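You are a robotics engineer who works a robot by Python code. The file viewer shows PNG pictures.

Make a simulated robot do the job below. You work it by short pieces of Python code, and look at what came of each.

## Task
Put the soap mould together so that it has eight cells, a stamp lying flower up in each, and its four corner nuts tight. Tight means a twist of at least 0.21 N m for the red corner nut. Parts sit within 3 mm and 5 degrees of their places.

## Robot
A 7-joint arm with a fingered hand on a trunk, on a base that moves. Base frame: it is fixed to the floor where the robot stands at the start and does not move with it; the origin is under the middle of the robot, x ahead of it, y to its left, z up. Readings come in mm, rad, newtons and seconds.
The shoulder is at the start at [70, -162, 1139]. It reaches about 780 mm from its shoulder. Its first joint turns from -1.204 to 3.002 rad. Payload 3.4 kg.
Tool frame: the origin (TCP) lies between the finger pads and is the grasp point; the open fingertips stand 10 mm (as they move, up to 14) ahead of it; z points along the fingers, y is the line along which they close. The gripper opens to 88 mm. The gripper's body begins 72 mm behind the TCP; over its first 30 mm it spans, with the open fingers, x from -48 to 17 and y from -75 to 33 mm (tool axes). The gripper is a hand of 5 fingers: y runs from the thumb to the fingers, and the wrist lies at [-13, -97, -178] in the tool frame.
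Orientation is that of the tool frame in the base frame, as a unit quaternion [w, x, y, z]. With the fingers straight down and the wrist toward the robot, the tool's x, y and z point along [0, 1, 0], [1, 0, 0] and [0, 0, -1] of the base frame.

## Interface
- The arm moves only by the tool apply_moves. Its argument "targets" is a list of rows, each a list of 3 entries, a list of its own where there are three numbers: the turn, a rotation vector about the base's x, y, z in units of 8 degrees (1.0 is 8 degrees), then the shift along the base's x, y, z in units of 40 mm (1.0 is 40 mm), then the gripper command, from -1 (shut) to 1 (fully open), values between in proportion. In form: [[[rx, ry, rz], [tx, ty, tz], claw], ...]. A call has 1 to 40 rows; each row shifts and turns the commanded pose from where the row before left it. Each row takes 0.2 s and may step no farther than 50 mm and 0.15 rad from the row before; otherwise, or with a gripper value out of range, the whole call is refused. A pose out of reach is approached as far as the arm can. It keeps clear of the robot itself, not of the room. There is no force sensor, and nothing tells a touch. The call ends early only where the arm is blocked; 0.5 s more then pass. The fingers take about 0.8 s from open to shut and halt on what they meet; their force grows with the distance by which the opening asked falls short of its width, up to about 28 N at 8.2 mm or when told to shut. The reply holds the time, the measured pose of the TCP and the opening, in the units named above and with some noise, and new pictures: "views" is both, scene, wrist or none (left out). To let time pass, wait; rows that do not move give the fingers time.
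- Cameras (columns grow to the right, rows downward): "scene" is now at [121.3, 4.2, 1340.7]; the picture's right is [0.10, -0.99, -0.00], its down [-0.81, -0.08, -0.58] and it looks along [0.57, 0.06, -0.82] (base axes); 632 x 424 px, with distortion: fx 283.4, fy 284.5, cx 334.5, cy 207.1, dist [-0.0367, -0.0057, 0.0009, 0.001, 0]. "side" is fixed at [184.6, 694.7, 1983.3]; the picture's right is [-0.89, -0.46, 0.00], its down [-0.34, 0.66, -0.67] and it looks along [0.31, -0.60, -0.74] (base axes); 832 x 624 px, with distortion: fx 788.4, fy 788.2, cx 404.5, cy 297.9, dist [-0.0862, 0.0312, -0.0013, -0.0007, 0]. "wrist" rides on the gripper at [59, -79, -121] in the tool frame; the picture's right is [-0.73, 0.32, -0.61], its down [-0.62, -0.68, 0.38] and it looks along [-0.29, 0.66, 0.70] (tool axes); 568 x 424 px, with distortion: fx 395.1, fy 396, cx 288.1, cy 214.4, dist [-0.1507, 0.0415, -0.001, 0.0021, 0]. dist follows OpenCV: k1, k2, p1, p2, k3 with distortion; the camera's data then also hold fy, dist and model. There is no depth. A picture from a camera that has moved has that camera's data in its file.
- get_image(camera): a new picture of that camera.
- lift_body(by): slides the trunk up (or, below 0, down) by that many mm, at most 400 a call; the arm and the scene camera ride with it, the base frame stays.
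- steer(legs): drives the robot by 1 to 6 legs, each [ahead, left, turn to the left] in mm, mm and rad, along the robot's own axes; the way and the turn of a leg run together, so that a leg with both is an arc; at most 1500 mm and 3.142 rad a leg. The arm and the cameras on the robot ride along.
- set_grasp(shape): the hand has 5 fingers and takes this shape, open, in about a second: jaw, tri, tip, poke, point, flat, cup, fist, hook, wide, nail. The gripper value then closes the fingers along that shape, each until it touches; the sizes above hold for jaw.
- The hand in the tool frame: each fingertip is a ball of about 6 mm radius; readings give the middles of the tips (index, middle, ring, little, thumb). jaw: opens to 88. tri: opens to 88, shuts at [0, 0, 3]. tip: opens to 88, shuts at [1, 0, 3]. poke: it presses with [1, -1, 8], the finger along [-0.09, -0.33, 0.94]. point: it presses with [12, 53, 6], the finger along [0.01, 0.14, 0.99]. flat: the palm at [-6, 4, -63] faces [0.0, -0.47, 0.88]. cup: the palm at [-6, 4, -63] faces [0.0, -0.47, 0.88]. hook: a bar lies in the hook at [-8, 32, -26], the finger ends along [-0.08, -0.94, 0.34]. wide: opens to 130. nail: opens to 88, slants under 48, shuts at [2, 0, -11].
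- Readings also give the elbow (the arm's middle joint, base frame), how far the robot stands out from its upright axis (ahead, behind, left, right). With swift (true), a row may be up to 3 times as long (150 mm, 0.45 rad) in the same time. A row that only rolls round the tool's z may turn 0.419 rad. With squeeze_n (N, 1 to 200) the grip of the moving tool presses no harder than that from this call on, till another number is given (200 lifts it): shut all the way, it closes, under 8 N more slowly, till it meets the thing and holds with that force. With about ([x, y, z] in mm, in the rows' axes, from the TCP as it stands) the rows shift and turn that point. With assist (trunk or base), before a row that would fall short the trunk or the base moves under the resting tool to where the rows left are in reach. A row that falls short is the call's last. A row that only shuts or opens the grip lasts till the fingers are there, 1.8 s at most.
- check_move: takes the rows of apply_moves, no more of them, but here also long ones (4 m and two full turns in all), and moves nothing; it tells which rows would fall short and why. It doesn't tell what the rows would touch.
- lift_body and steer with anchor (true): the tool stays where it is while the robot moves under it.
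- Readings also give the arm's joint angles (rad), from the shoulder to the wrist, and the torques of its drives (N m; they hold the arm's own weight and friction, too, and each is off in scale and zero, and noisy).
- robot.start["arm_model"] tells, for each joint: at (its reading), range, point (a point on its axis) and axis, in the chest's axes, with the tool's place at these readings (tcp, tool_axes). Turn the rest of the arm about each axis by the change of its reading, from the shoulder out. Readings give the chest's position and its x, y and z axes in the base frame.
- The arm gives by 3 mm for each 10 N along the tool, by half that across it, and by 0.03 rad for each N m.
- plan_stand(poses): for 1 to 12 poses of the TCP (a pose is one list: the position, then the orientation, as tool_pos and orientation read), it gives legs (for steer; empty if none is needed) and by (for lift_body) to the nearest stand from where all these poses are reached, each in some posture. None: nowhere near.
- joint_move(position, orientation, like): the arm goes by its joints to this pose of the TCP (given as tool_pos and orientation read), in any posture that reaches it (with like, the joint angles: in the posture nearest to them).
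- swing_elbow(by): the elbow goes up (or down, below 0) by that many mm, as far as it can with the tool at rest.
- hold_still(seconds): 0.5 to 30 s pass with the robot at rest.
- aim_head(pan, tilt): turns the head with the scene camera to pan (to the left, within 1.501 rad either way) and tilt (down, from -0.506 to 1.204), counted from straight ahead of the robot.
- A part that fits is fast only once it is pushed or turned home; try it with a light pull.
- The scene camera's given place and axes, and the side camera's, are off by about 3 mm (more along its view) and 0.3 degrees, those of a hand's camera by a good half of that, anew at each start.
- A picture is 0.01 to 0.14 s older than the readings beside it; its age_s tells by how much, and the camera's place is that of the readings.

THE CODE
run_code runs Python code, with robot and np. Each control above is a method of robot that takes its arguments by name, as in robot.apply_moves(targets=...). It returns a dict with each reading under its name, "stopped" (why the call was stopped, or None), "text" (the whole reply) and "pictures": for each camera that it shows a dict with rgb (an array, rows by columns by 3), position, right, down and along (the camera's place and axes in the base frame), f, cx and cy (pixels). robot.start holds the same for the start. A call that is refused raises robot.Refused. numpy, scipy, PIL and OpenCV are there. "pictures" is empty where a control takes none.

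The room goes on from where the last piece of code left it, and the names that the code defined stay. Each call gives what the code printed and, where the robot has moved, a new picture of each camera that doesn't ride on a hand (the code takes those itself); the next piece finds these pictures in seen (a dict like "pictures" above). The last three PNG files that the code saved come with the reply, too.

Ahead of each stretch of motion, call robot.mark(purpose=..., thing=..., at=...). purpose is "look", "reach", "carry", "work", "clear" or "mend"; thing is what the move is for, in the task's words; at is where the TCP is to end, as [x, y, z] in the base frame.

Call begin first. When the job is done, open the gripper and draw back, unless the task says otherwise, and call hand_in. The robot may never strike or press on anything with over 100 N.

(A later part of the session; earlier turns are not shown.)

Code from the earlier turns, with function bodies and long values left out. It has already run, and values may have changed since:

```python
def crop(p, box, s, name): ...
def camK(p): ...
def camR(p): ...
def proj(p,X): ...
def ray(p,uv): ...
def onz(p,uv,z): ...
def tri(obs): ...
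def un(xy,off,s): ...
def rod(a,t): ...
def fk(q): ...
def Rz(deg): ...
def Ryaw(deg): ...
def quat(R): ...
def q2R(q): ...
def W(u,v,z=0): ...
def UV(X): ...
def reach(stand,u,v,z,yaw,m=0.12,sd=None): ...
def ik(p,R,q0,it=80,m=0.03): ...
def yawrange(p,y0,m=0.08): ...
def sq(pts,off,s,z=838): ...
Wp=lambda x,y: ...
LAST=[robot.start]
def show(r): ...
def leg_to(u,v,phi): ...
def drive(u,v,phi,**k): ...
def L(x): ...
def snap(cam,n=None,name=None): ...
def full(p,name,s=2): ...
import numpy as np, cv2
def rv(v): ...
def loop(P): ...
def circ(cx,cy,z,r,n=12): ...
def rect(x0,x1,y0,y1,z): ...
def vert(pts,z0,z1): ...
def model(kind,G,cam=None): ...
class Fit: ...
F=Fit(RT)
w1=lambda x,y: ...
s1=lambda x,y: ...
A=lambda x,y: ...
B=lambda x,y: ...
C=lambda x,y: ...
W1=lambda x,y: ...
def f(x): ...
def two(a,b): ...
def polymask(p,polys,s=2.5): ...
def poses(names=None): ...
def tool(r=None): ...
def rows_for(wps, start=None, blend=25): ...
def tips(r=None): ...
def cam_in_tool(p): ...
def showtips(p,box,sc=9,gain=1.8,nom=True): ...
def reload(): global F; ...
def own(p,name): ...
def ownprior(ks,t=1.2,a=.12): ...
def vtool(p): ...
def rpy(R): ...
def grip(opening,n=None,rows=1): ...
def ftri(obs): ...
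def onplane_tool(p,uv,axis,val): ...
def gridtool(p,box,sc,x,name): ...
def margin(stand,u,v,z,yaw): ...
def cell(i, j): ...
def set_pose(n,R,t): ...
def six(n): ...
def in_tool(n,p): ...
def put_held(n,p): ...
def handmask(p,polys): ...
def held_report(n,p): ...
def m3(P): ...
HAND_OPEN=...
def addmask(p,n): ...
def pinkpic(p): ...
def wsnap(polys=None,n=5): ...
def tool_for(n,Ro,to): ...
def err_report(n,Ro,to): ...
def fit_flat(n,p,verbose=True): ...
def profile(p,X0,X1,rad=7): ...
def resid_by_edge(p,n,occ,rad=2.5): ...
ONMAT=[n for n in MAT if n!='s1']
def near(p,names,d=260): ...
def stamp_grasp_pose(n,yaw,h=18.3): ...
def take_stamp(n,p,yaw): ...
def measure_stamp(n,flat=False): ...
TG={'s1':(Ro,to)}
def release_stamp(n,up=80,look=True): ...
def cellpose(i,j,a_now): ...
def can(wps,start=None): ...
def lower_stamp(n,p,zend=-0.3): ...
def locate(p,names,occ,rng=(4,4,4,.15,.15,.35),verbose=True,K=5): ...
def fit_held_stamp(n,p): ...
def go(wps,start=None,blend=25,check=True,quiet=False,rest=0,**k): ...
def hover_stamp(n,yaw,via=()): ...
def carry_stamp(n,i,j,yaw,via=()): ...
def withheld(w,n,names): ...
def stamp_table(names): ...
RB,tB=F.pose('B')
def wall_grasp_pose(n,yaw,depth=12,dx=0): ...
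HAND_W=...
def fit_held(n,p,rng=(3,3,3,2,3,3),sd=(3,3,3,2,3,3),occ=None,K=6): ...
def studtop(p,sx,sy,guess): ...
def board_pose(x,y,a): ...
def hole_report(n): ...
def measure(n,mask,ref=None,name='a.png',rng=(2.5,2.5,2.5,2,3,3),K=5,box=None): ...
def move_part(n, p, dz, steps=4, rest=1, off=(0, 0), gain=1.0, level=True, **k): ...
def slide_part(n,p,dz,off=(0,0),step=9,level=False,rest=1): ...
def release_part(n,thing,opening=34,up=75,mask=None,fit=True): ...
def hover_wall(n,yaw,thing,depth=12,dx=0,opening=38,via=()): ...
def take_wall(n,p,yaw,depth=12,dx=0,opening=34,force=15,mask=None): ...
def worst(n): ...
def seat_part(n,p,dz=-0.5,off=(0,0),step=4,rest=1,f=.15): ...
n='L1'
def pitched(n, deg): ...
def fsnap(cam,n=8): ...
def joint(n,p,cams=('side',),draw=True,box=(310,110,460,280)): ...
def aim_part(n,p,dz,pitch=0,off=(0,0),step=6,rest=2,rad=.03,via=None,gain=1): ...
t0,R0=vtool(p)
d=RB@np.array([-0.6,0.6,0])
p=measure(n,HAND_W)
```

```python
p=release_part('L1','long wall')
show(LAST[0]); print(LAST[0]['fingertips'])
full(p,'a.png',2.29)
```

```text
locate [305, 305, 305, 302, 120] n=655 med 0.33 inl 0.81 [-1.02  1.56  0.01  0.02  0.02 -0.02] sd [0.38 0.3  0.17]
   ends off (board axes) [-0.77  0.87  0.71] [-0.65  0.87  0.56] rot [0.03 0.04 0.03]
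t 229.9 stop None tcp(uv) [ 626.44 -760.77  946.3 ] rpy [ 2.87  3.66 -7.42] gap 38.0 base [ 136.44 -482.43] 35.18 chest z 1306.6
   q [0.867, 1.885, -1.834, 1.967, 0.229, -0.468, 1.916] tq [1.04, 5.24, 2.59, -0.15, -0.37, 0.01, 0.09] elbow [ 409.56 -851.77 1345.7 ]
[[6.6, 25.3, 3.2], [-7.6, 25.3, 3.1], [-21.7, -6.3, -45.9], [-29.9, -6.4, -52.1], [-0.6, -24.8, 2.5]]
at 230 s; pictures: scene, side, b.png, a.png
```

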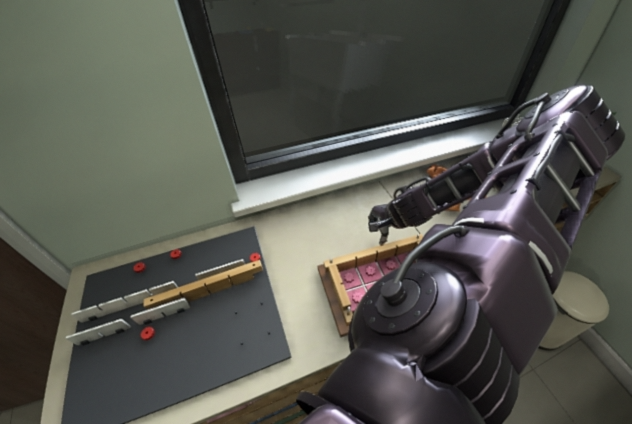

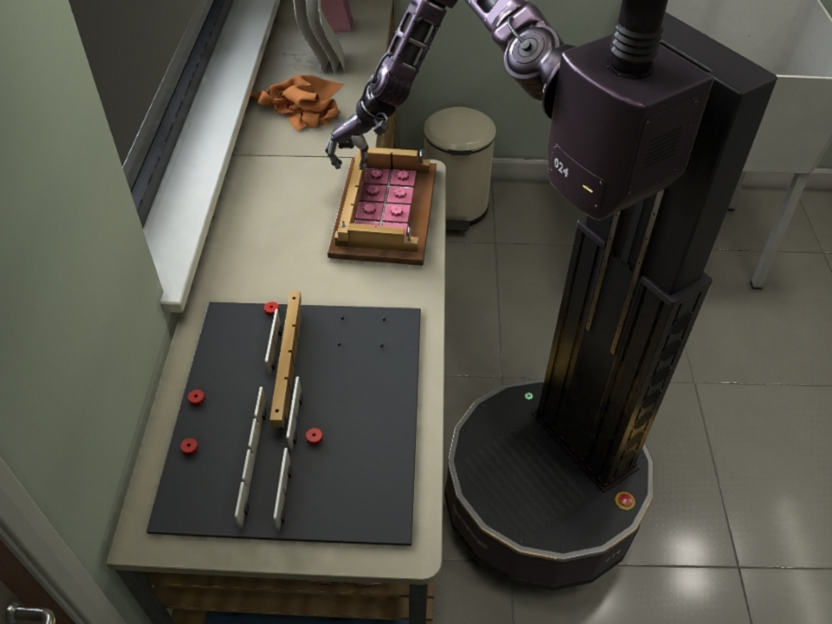

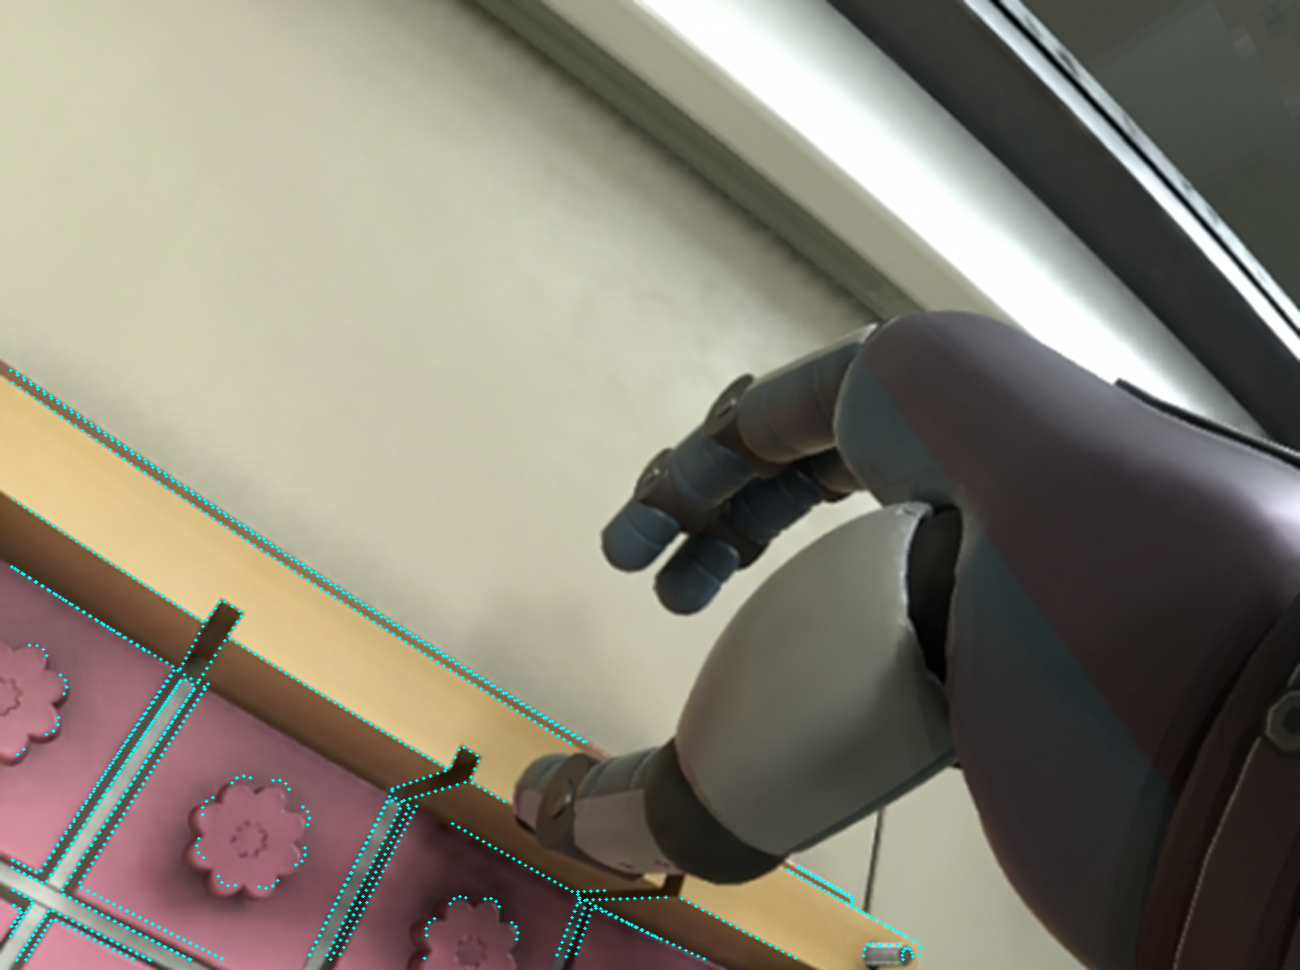

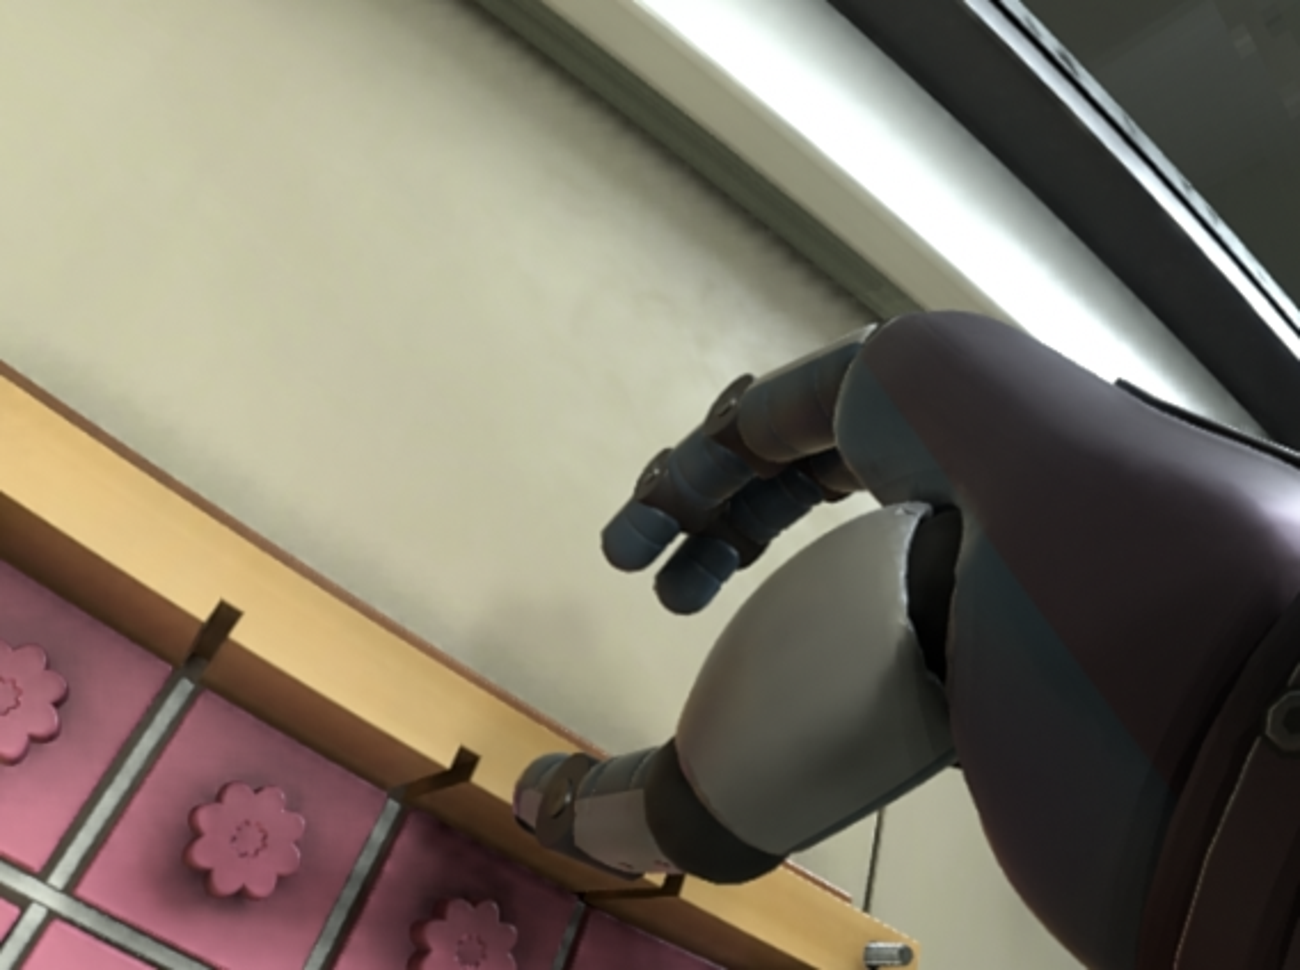

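```python
def backproj_tool(p,px,x):
    from scipy.optimize import least_squares
    t,R=vtool(p)
    f=lambda yz:F.proj(p,(t+R@np.array([x,*yz]))[None])[0]-px
    return least_squares(f,[20,0]).x
k=568/1300
t,R=vtool(p); print('tips px',F.proj(p,np.array([t+R@np.array(q) for q in LAST[0]['fingertips']]))/k)
for nm,px,xs in [('DIP',(652,478),(12.5,14)),('PIP',(727,410),(13.5,15)),('thumbIP',(563,800),(6,8))]:
    print(nm,[backproj_tool(p,np.array(px)*k-.3,x) for x in xs])
print('held:')
for nm,px,xs in [('DIP',(622,527),(12.5,14)),('PIP',(703,447),(13.5,15))]:
    print(nm,[backproj_tool(p,np.array(px)*k-.3,x) for x in xs])
print({k:round(v,2) for k,v in F.G.items() if '.' not in k})
```

```text
tips px [[630.3  537.17]
 [683.99 581.45]
 [904.17 697.58]
 [974.99 719.17]
 [558.1  787.82]]
DIP [array([30.25, -7.87]), array([ 26.61, -11.67])]
PIP [array([ 34.97, -27.87]), array([ 31.08, -31.09])]
thumbIP [array([-33.33, -14.44]), array([-35.14, -18.63])]
held:
DIP [array([18.82, -5.28]), array([15.55, -9.17])]
PIP [array([ 26.95, -25.09]), array([ 23.34, -28.4 ])]
{'t': 19.85, 'H': 47.39, 'hl': 23.46, 'sa': 67.97, 'sb': 128.05, 'eL': 17.67, 'eS': 17.9, 'bL': 116.56, 'bS': 56.64, 'gw': 5.27, 'gd': 5.97, 'p': 59.99, 'rh': 3.65, 'lD': 122.44, 'lC': 62.35, 'td': 4.01, 'Hd': 44.44, 'sw': 5.32, 'hs': 22.97, 'wp': 53.05, 'hp': 6.1, 'rk': 13.5, 'hk': 15.15, 'rn': 13.41, 'hn': 14.77, 'rnh': 3.11, 'ma': 208.56, 'mb': 243.52, 'ba': 99.43, 'bb': 159.34, 'bh': 17.23, 'rw': 3.76, 'rz': 2.58, 'ra': 55.89, 'rb': 115.83, 'rs': 2.69, 'hst': 59.8, 'zm': 827.53, 'zb': 839.22, 'ph': 0, 'dp': 9.88, 'rp': 3.13, 'rt': 2.91, 'bc': 0.86, 'rtop': 2.05}
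at 230 s; pictures: none, as the robot has not moved
```

```python
n='L2'
t0,R0=tool()
p=hover_wall(n,0,'long wall',depth=9,opening=28)
print(LAST[0]['fingertips'])
F.solve([(p,['C3','C2'],near(p,ONMAT,400))],['C3.u','C3.v','C3.a'],rads=(2,1.5),verbose=True); poses(['L2','C3','C2'])
print(vtool(p)[0],wall_grasp_pose(n,0,9)[0])
```

```text
t 234.2 stop None tcp(uv) [ 711.95 -317.27  909.4 ] rpy [ 0.16 -0.04  0.89] gap 28.5 base [ 136.44 -482.43] 35.18 chest z 1307.1
   q [1.145, 0.648, -1.679, 1.471, 0.555, -1.225, 1.765] tq [11.65, 1.3, 3.68, 1.22, -0.61, -0.01, 0.04] elbow [ 574.38 -569.2  1193.2 ]
locate [336, 335, 335] n=677 med 0.10 inl 0.92 [-0.46  0.78  1.61 -0.1   0.16 -0.01] sd [0.08 0.14 0.12]
L2 refit [-0.01  0.02  0.  ] 90.98265850234652
[[6.9, 19.6, 3.4], [-7.8, 20.5, 2.6], [-21.7, -6.3, -45.9], [-31.4, -7.6, -51.8], [0.3, -20.6, 1.8]]
   wrist 153 med|r| 0.10 inl 0.94
L2 [ 708.44 -315.78    0.     90.98    0.      0.  ]
C3 [ 740.98 -356.46    0.     89.75    0.      0.  ]
C2 [ 681.76 -201.31    0.     89.68    0.      0.  ]
[ 711.61 -317.14  909.53] [ 709.44 -315.77  865.92]
at 234 s; pictures: scene, side, c.png
```

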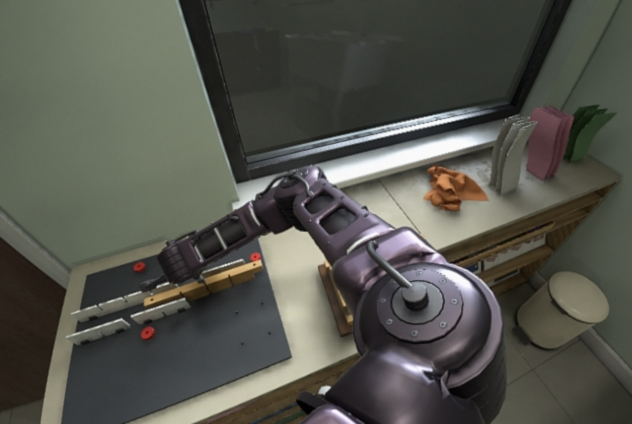

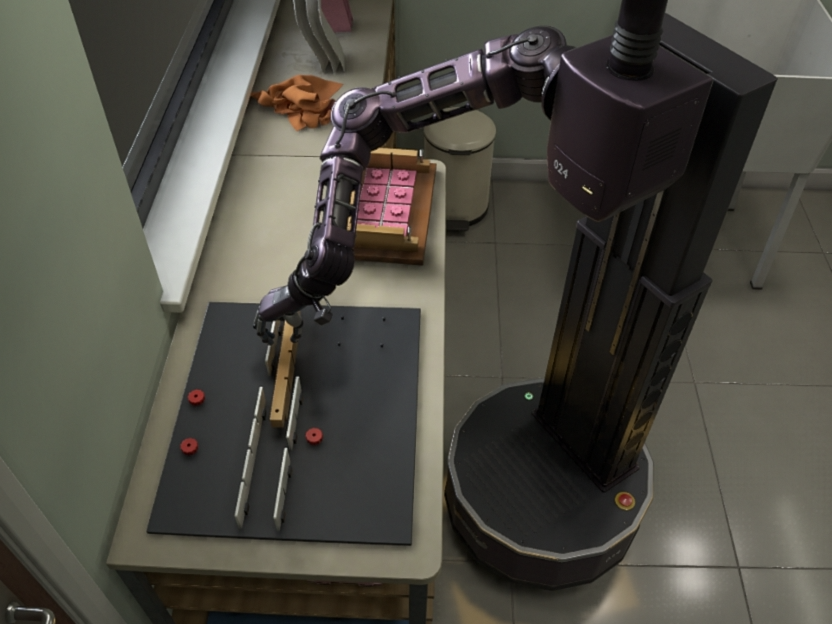

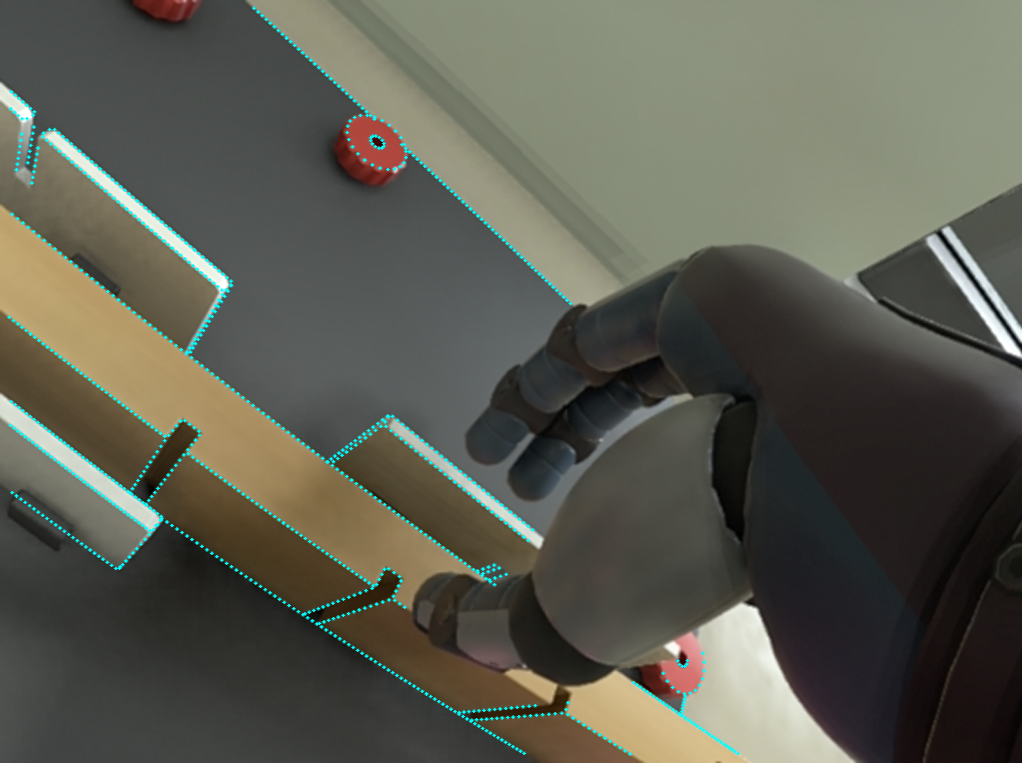

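```python
t,R=wall_grasp_pose(n,0,9); t=t+[-2.8,0,0]
go([(t+[0,0,30],R,28,12),(t+[0,0,21],R,28,8)],start=vtool(p),rest=1,blend=5)
p=wsnap(HAND_OPEN); nm=near(p,ONMAT,400); locate(p,nm,nm,K=3); tv,Rv=vtool(p); print(tv-t,rpy(Rv))
F.draw(p,nm,'c.png',occ=nm,gain=1.3,sc=1.8)
```

```text
t 235.4 stop None tcp(uv) [ 705.79 -318.14  885.9 ] rpy [ 0.16 -0.04  0.89] gap 28.5 base [ 136.44 -482.43] 35.18 chest z 1307.1
   q [1.096, 0.621, -1.682, 1.426, 0.513, -1.194, 1.791] tq [11.86, 0.7, 3.78, 1.0, -0.51, 0.03, 0.01] elbow [ 567.18 -565.72 1181.4 ]
locate [296, 296, 296] n=646 med 0.12 inl 0.93 [ 0.16  0.97 -0.09 -0.08  0.05  0.06] sd [0.06 0.12 0.11]
[-1.13 -2.21 19.65] [0.21 0.02 0.71]
at 235 s; pictures: scene, side, c.png
```

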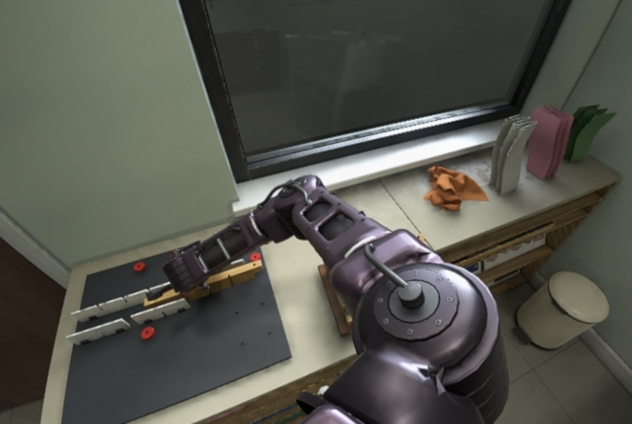

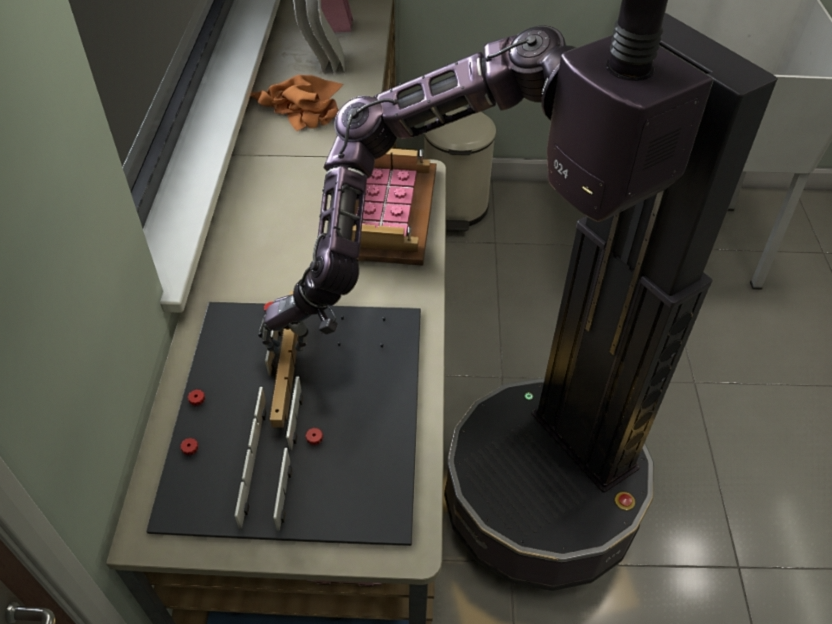

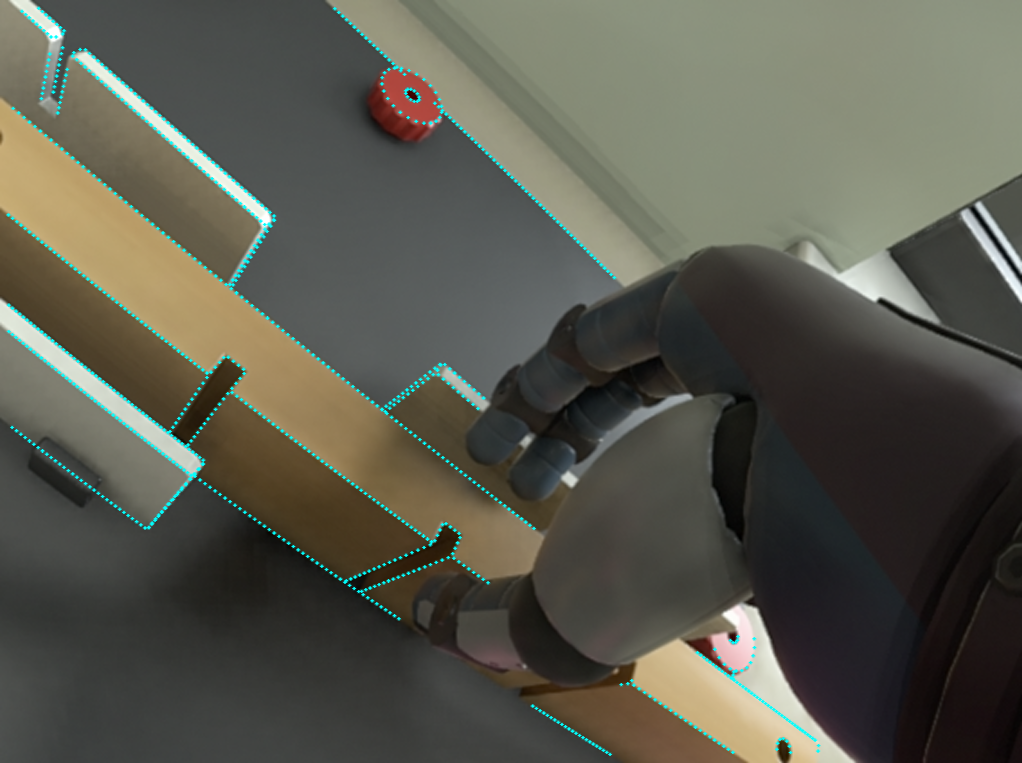

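```python
tt=t+[-0.2,-0.3,0]
go([(tt+[0,0,17.5],R,28,3),(tt,R,28,7)],start=(tv,Rv),blend=1,quiet=True)
r=grip(0,15)
p=wsnap(HAND_W); ONMAT.remove(n); nm=near(p,ONMAT,400); locate(p,nm,nm+[n],K=3); fit_held(n,p,rng=(4,4,3,2,3,3)); poses([n])
R_,t_=F.pose(n); F.on[n]='zb'; set_pose(n,R_,t_); F.draw(p,nm+[n],'c.png',occ=nm+[n],gain=1.3,sc=1.8)
TG['L2']=board_pose(-68,0,-90)
t0,R0=tool()
t1,R1=tool_for(n,pitched(n,-1.2),TG[n][1]+[0,0,54]); print(t1,rpy(R1))
```

```text
t 238.3 stop None tcp(uv) [ 706.92 -316.68  863.9 ] rpy [-0.39 -0.24  1.3 ] gap 16.2 base [ 136.44 -482.43] 35.18 chest z 1305.3
   q [1.077, 0.578, -1.716, 1.34, 0.501, -1.141, 1.801] tq [11.84, 0.97, 3.5, 0.75, -0.56, -0.05, 0.0] elbow [ 564.31 -551.34 1175.1 ]
   tips [[7.1, 11.8, 2.4], [-7.7, 12.1, 2.3]] [0.4, -11.6, 2.0]
locate [145, 145, 135] n=326 med 0.13 inl 0.95 [-0.08  0.42  0.95  0.04  0.01 -0.  ] sd [0.06 0.23 0.14]
held [182, 182, 182, 179, 179, 49] med 0.12 inl 0.94 sd [0.12 0.1  0.12 0.07 0.1  0.1 ]
   L2 in hand [-0.34 -1.82 36.31] rot(y,x,-z of tool) [0.37 0.2  0.01]
L2 [ 705.28 -316.61    0.     91.35    0.03   -0.02]
[ 485.41 -751.3   929.54] [  0.83  -0.2  175.67]
at 238 s; pictures: scene, side, c.png
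```

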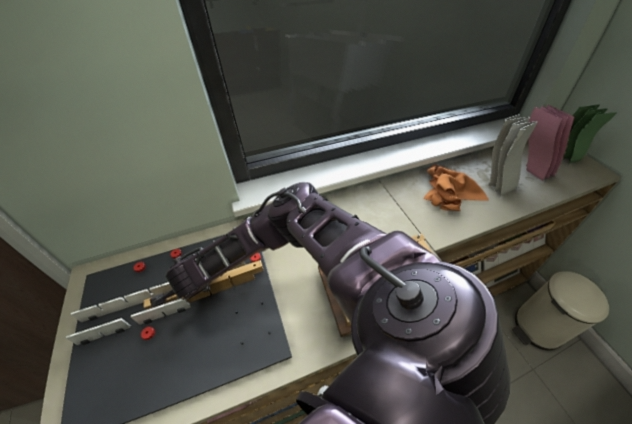

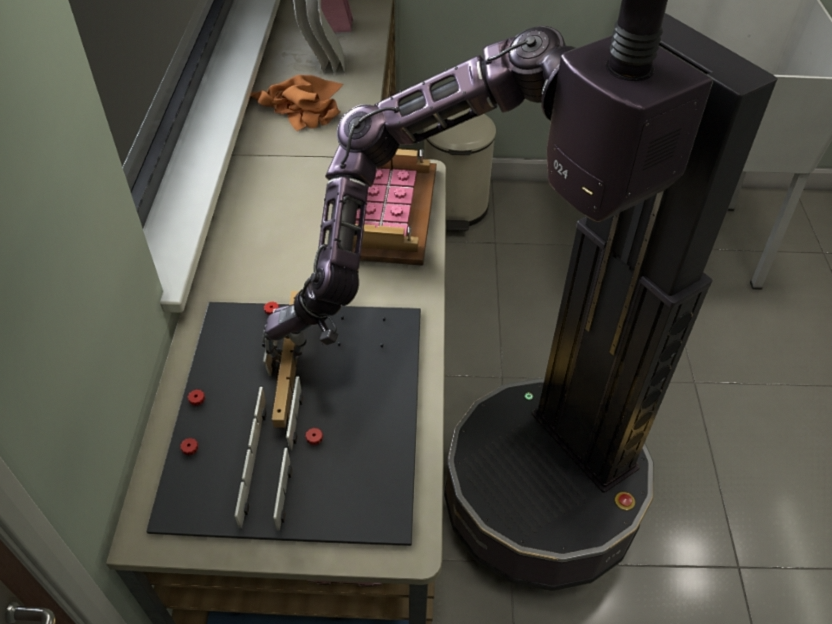

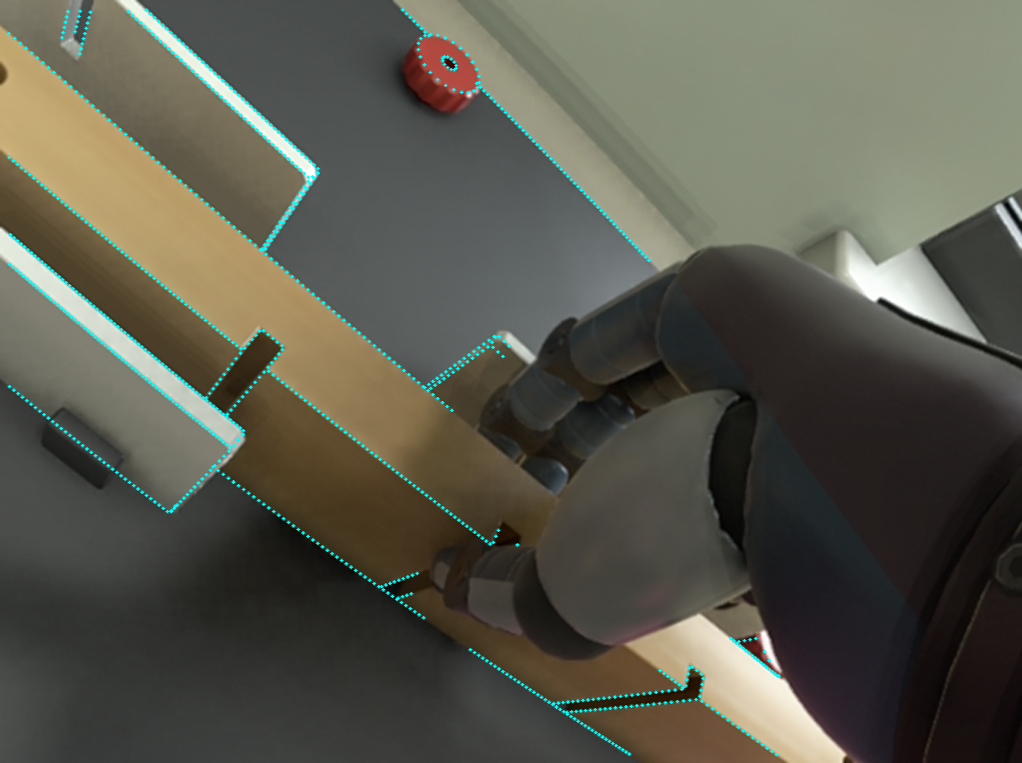

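```python
t0,R0=tool()
for mid,ym in [((560,-520),88),((540,-560),88),((600,-520),70),((520,-540),100)]:
    wps=[(t0+[0,0,30],R0,None,12),(t0+[0,0,75],R0,None,30),(np.r_[mid,972],ym,None,40,.11),(np.r_[t1[:2],968],R1,None,40,.11),(t1,R1,None,15),(t1-[0,0,55],R1,None,15)]
    print(mid,ym,can(wps))
```

```text
(560, -520) 88 every row is in reach
(540, -560) 88 every row is in reach
(600, -520) 70 every row is in reach
(520, -540) 100 every row is in reach
at 238 s; pictures: scene, side
```

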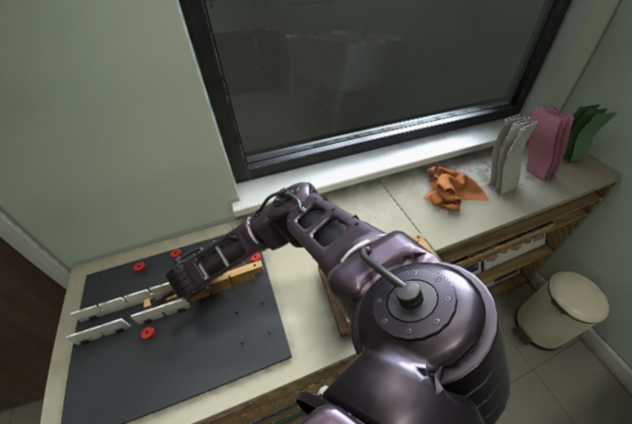

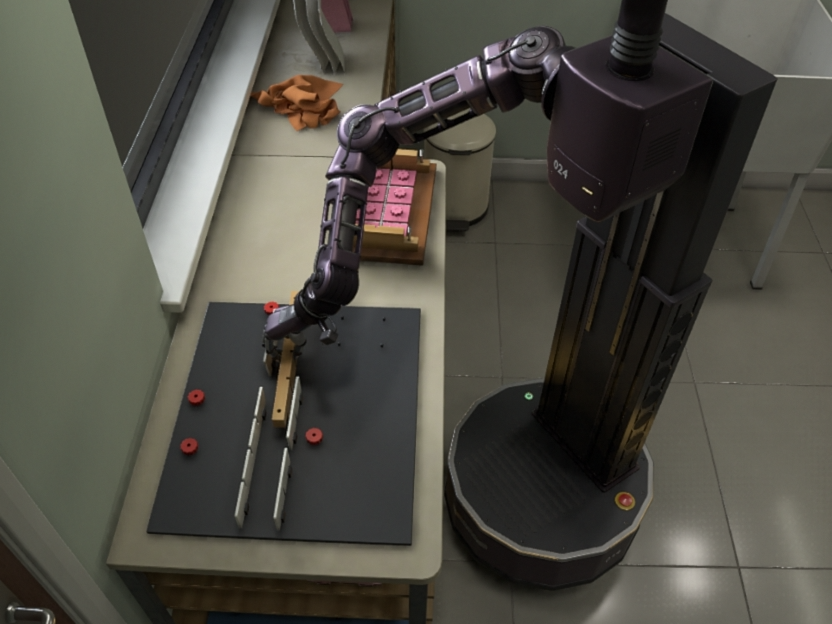

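```python
tf,_=tool_for(n,*TG[n]); robot.mark(purpose='carry',thing='long wall',at=L(W(*tf)))
t1=t1+[0,0,3]
wps=[(t0+[0,0,20],R0,None,14),(t0+[0,0,72],R0,None,30),(np.r_[580,-530,972],88,None,40,.125),(np.r_[t1[:2],968],R1,None,40,.125),(t1,R1,None,15)]
print(len(rows_for(wps,None,20)[0]))
go(wps,blend=20,rest=2)
print(LAST[0]['fingertips'])
p=measure(n,HAND_W,rng=(3,3,3,4,5,5),K=8); qs=joint(n,p)
```

```text
32
t 245.9 stop None tcp(uv) [ 485.53 -750.87  934.2 ] rpy [  0.8   -0.15 175.68] gap 9.4 base [ 136.44 -482.43] 35.18 chest z 1309.2
   q [1.257, 1.745, -2.084, 1.831, 1.854, -1.276, -2.553] tq [1.57, 2.28, 2.76, 0.78, 0.41, -0.36, 0.06] elbow [ 435.32 -841.09 1303.6 ]
[[5.6, 8.9, 2.6], [-7.0, 10.6, 2.3], [-20.8, -4.4, -54.8], [-31.1, -5.6, -59.2], [0.4, -11.6, 2.0]]
held [197, 197, 197, 197, 128, 128, 99, 34] med 0.11 inl 0.98 sd [0.06 0.06 0.11 0.04 0.06 0.08]
   L2 in hand [-1.63  0.29 36.86] rot(y,x,-z of tool) [-2.32 -7.63  3.35]
locate [304, 304, 304, 304, 304, 304, 303, 98] n=531 med 0.13 inl 0.90 [ 0.17 -0.94  0.59  0.08 -0.03  0.06] sd [0.34 0.23 0.16]
   ends off (board axes) [ 7.85  0.35 54.41] [-6.16 -0.15 61.91] rot [1.46 7.86 3.25]
   wrist 624 med 0.11 [ 0.4  -0.96  0.5   0.09  0.03  0.05]
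   side 121 med 0.34 [-0.56  0.54 -0.12  0.01 -0.01  0.  ]
   ends off (board axes) [ 7.96  0.34 54.45] [-6.05 -0.15 61.93] rot [1.45 7.93 3.25]
at 246 s; pictures: scene, side, a.png, b.png
```

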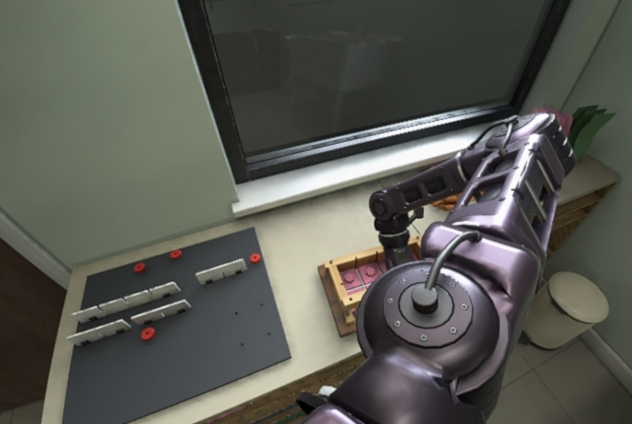

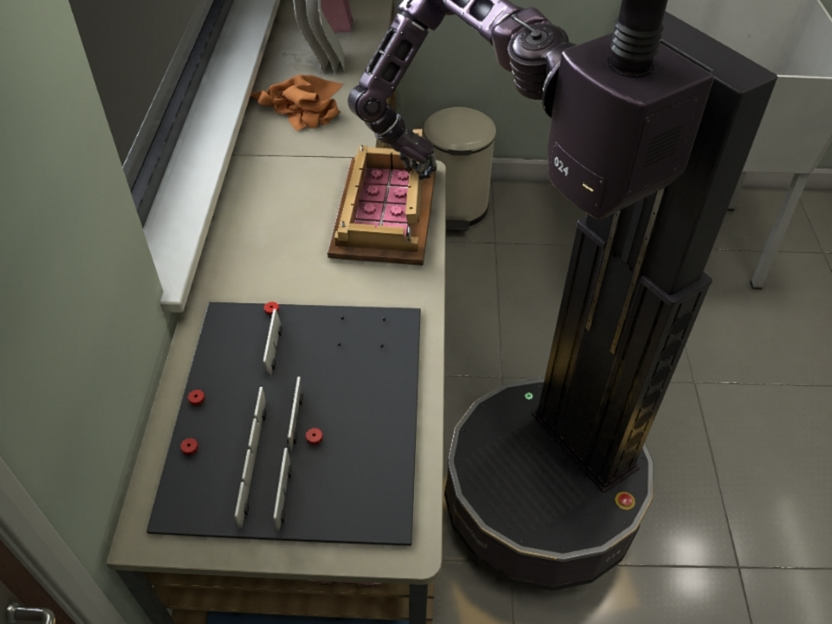

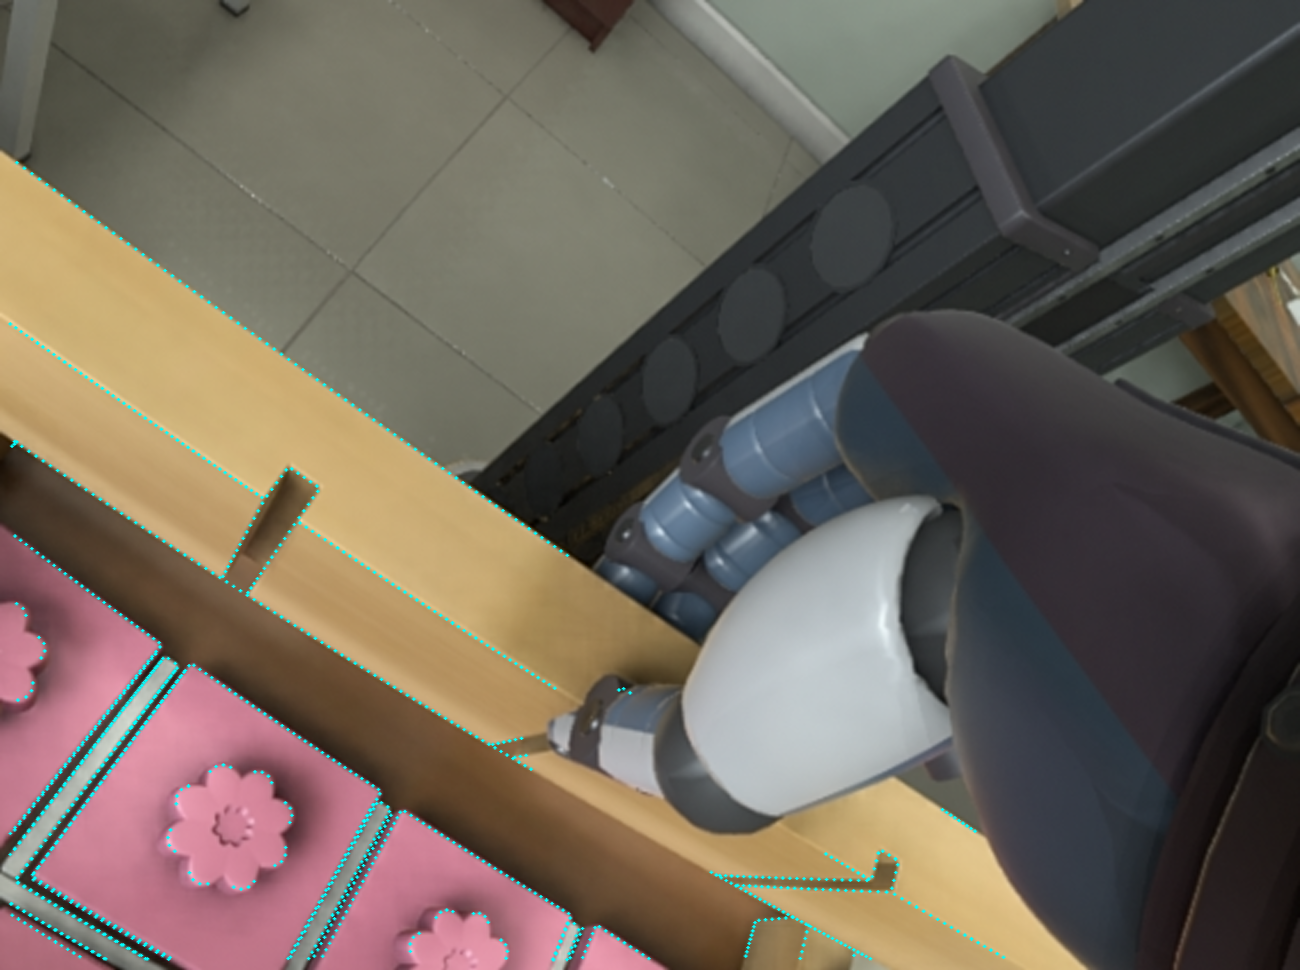

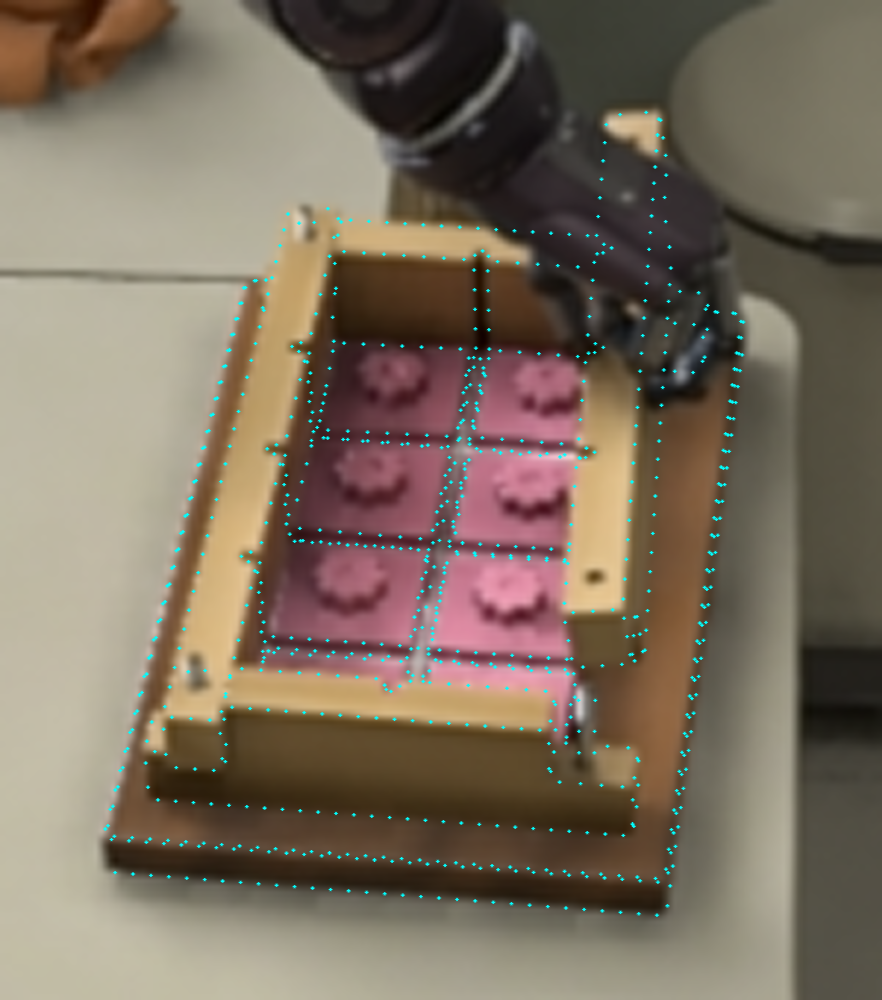

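```python
aim_part(n,p,46,1.5,via=-5,rad=.04)
p=measure(n,HAND_W); qs=joint(n,p)
```

```text
step [ -2.81   0.11 -12.71] [ 0.04 -7.88 -3.35]
t 247.7 stop None tcp(uv) [ 481.78 -749.44  920.9 ] rpy [  0.61   7.7  172.4 ] gap 9.4 base [ 136.44 -482.43] 35.18 chest z 1311.7
   q [1.206, 1.787, -2.101, 1.915, 1.752, -1.077, -2.454] tq [0.5, 2.71, 2.66, 0.75, 0.36, -0.26, 0.04] elbow [ 422.32 -847.15 1311.3 ]
held [181, 181, 181, 158, 135] med 0.12 inl 0.98 sd [0.05 0.07 0.12 0.04 0.06 0.1 ]
   L2 in hand [-1.34  0.39 36.86] rot(y,x,-z of tool) [-2.22 -7.97  3.78]
locate [361, 360, 359, 357, 356] n=638 med 0.15 inl 0.87 [ 0.37  0.05  0.49  0.   -0.06  0.08] sd [0.34 0.24 0.13]
   ends off (board axes) [ 0.23  0.54 42.86] [-2.27  0.46 48.51] rot [1.26 0.3  0.56]
   wrist 623 med 0.11 [ 0.49 -0.01  0.45  0.01 -0.03  0.08]
   side 115 med 0.28 [-0.51  0.63 -0.13  0.01 -0.01  0.  ]
   ends off (board axes) [ 0.24  0.52 42.79] [-2.16  0.44 48.66] rot [1.31 0.35 0.54]
at 248 s; pictures: scene, side, a.png, b.png
```

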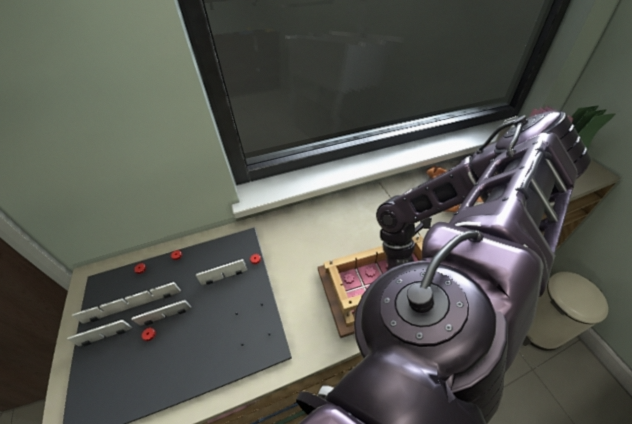

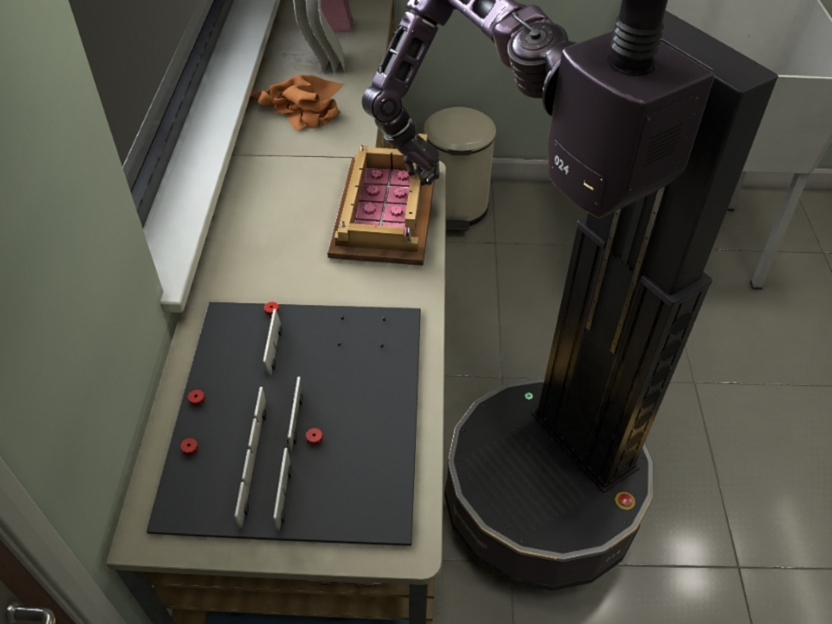

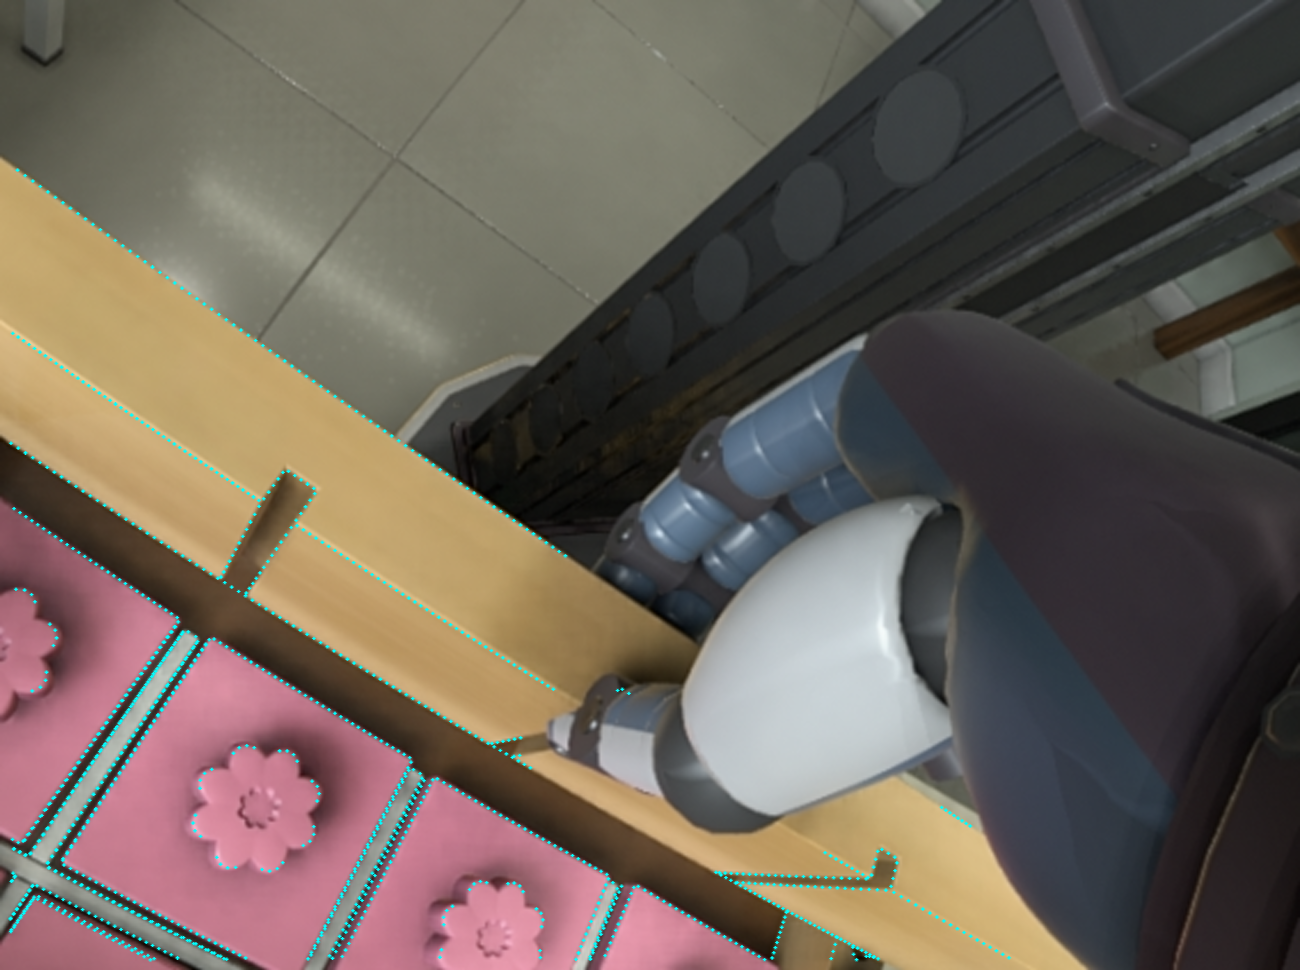

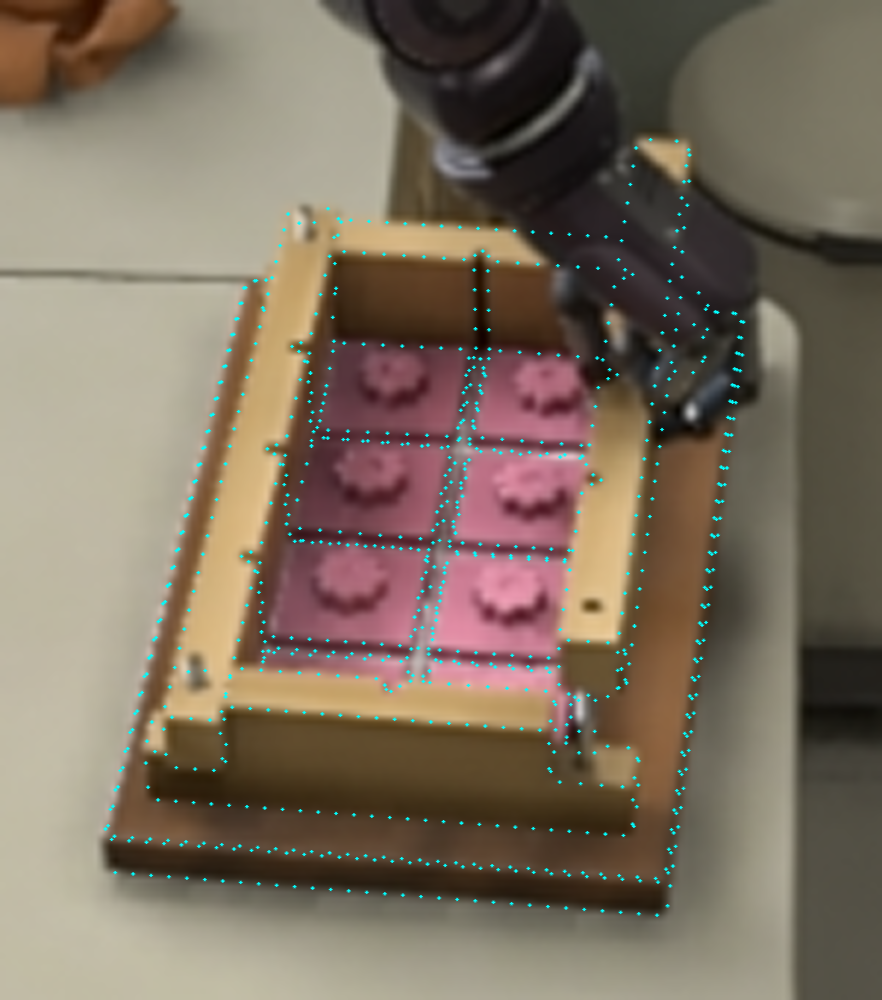

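```python
def nudge(p,dx,dy,dz,rot=(0,0,0),via=-1.5,step=2.5,rest=2):
    t0,R0=vtool(p); d=RB@np.array([dx,dy,0.]); R1=rv(np.radians(RB@np.array(rot,float)))@R0
    return go([(t0+d+[0,0,via],R1,None,step,.02),(t0+d+[0,0,dz],R1,None,step,.02)],start=(t0,R0),blend=.5,rest=rest)
nudge(p,0.65,-0.3,-8.5,rot=(0.2,0,-0.35))
p=measure(n,HAND_W); qs=joint(n,p)
```

```text
t 249.2 stop None tcp(uv) [ 483.36 -749.85  912.3 ] rpy [  0.65   7.61 171.98] gap 9.4 base [ 136.44 -482.43] 35.18 chest z 1311.7
   q [1.199, 1.761, -2.124, 1.885, 1.77, -1.045, -2.468] tq [0.67, 2.57, 2.46, 0.68, 0.32, -0.26, 0.04] elbow [ 430.82 -845.5  1310.1 ]
held [182, 182, 182, 182, 161] med 0.12 inl 0.96 sd [0.05 0.07 0.13 0.04 0.06 0.09]
   L2 in hand [-1.36  0.42 36.9 ] rot(y,x,-z of tool) [-2.24 -7.99  3.74]
locate [337, 337, 337, 337, 337] n=633 med 0.15 inl 0.86 [-0.16 -0.05  0.93 -0.06 -0.04  0.02] sd [0.33 0.24 0.13]
   ends off (board axes) [ 0.23 -0.39 34.45] [ 0.23 -0.46 40.49] rot [1.35 0.33 0.  ]
   wrist 615 med 0.11 [-0.06 -0.04  0.93 -0.06 -0.02  0.02]
   side 109 med 0.27 [-0.52  0.62 -0.1   0.01 -0.01  0.  ]
   ends off (board axes) [ 0.25 -0.4  34.48] [ 0.3  -0.47 40.57] rot [ 1.36  0.36 -0.01]
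at 249 s; pictures: scene, side, a.png, b.png
```

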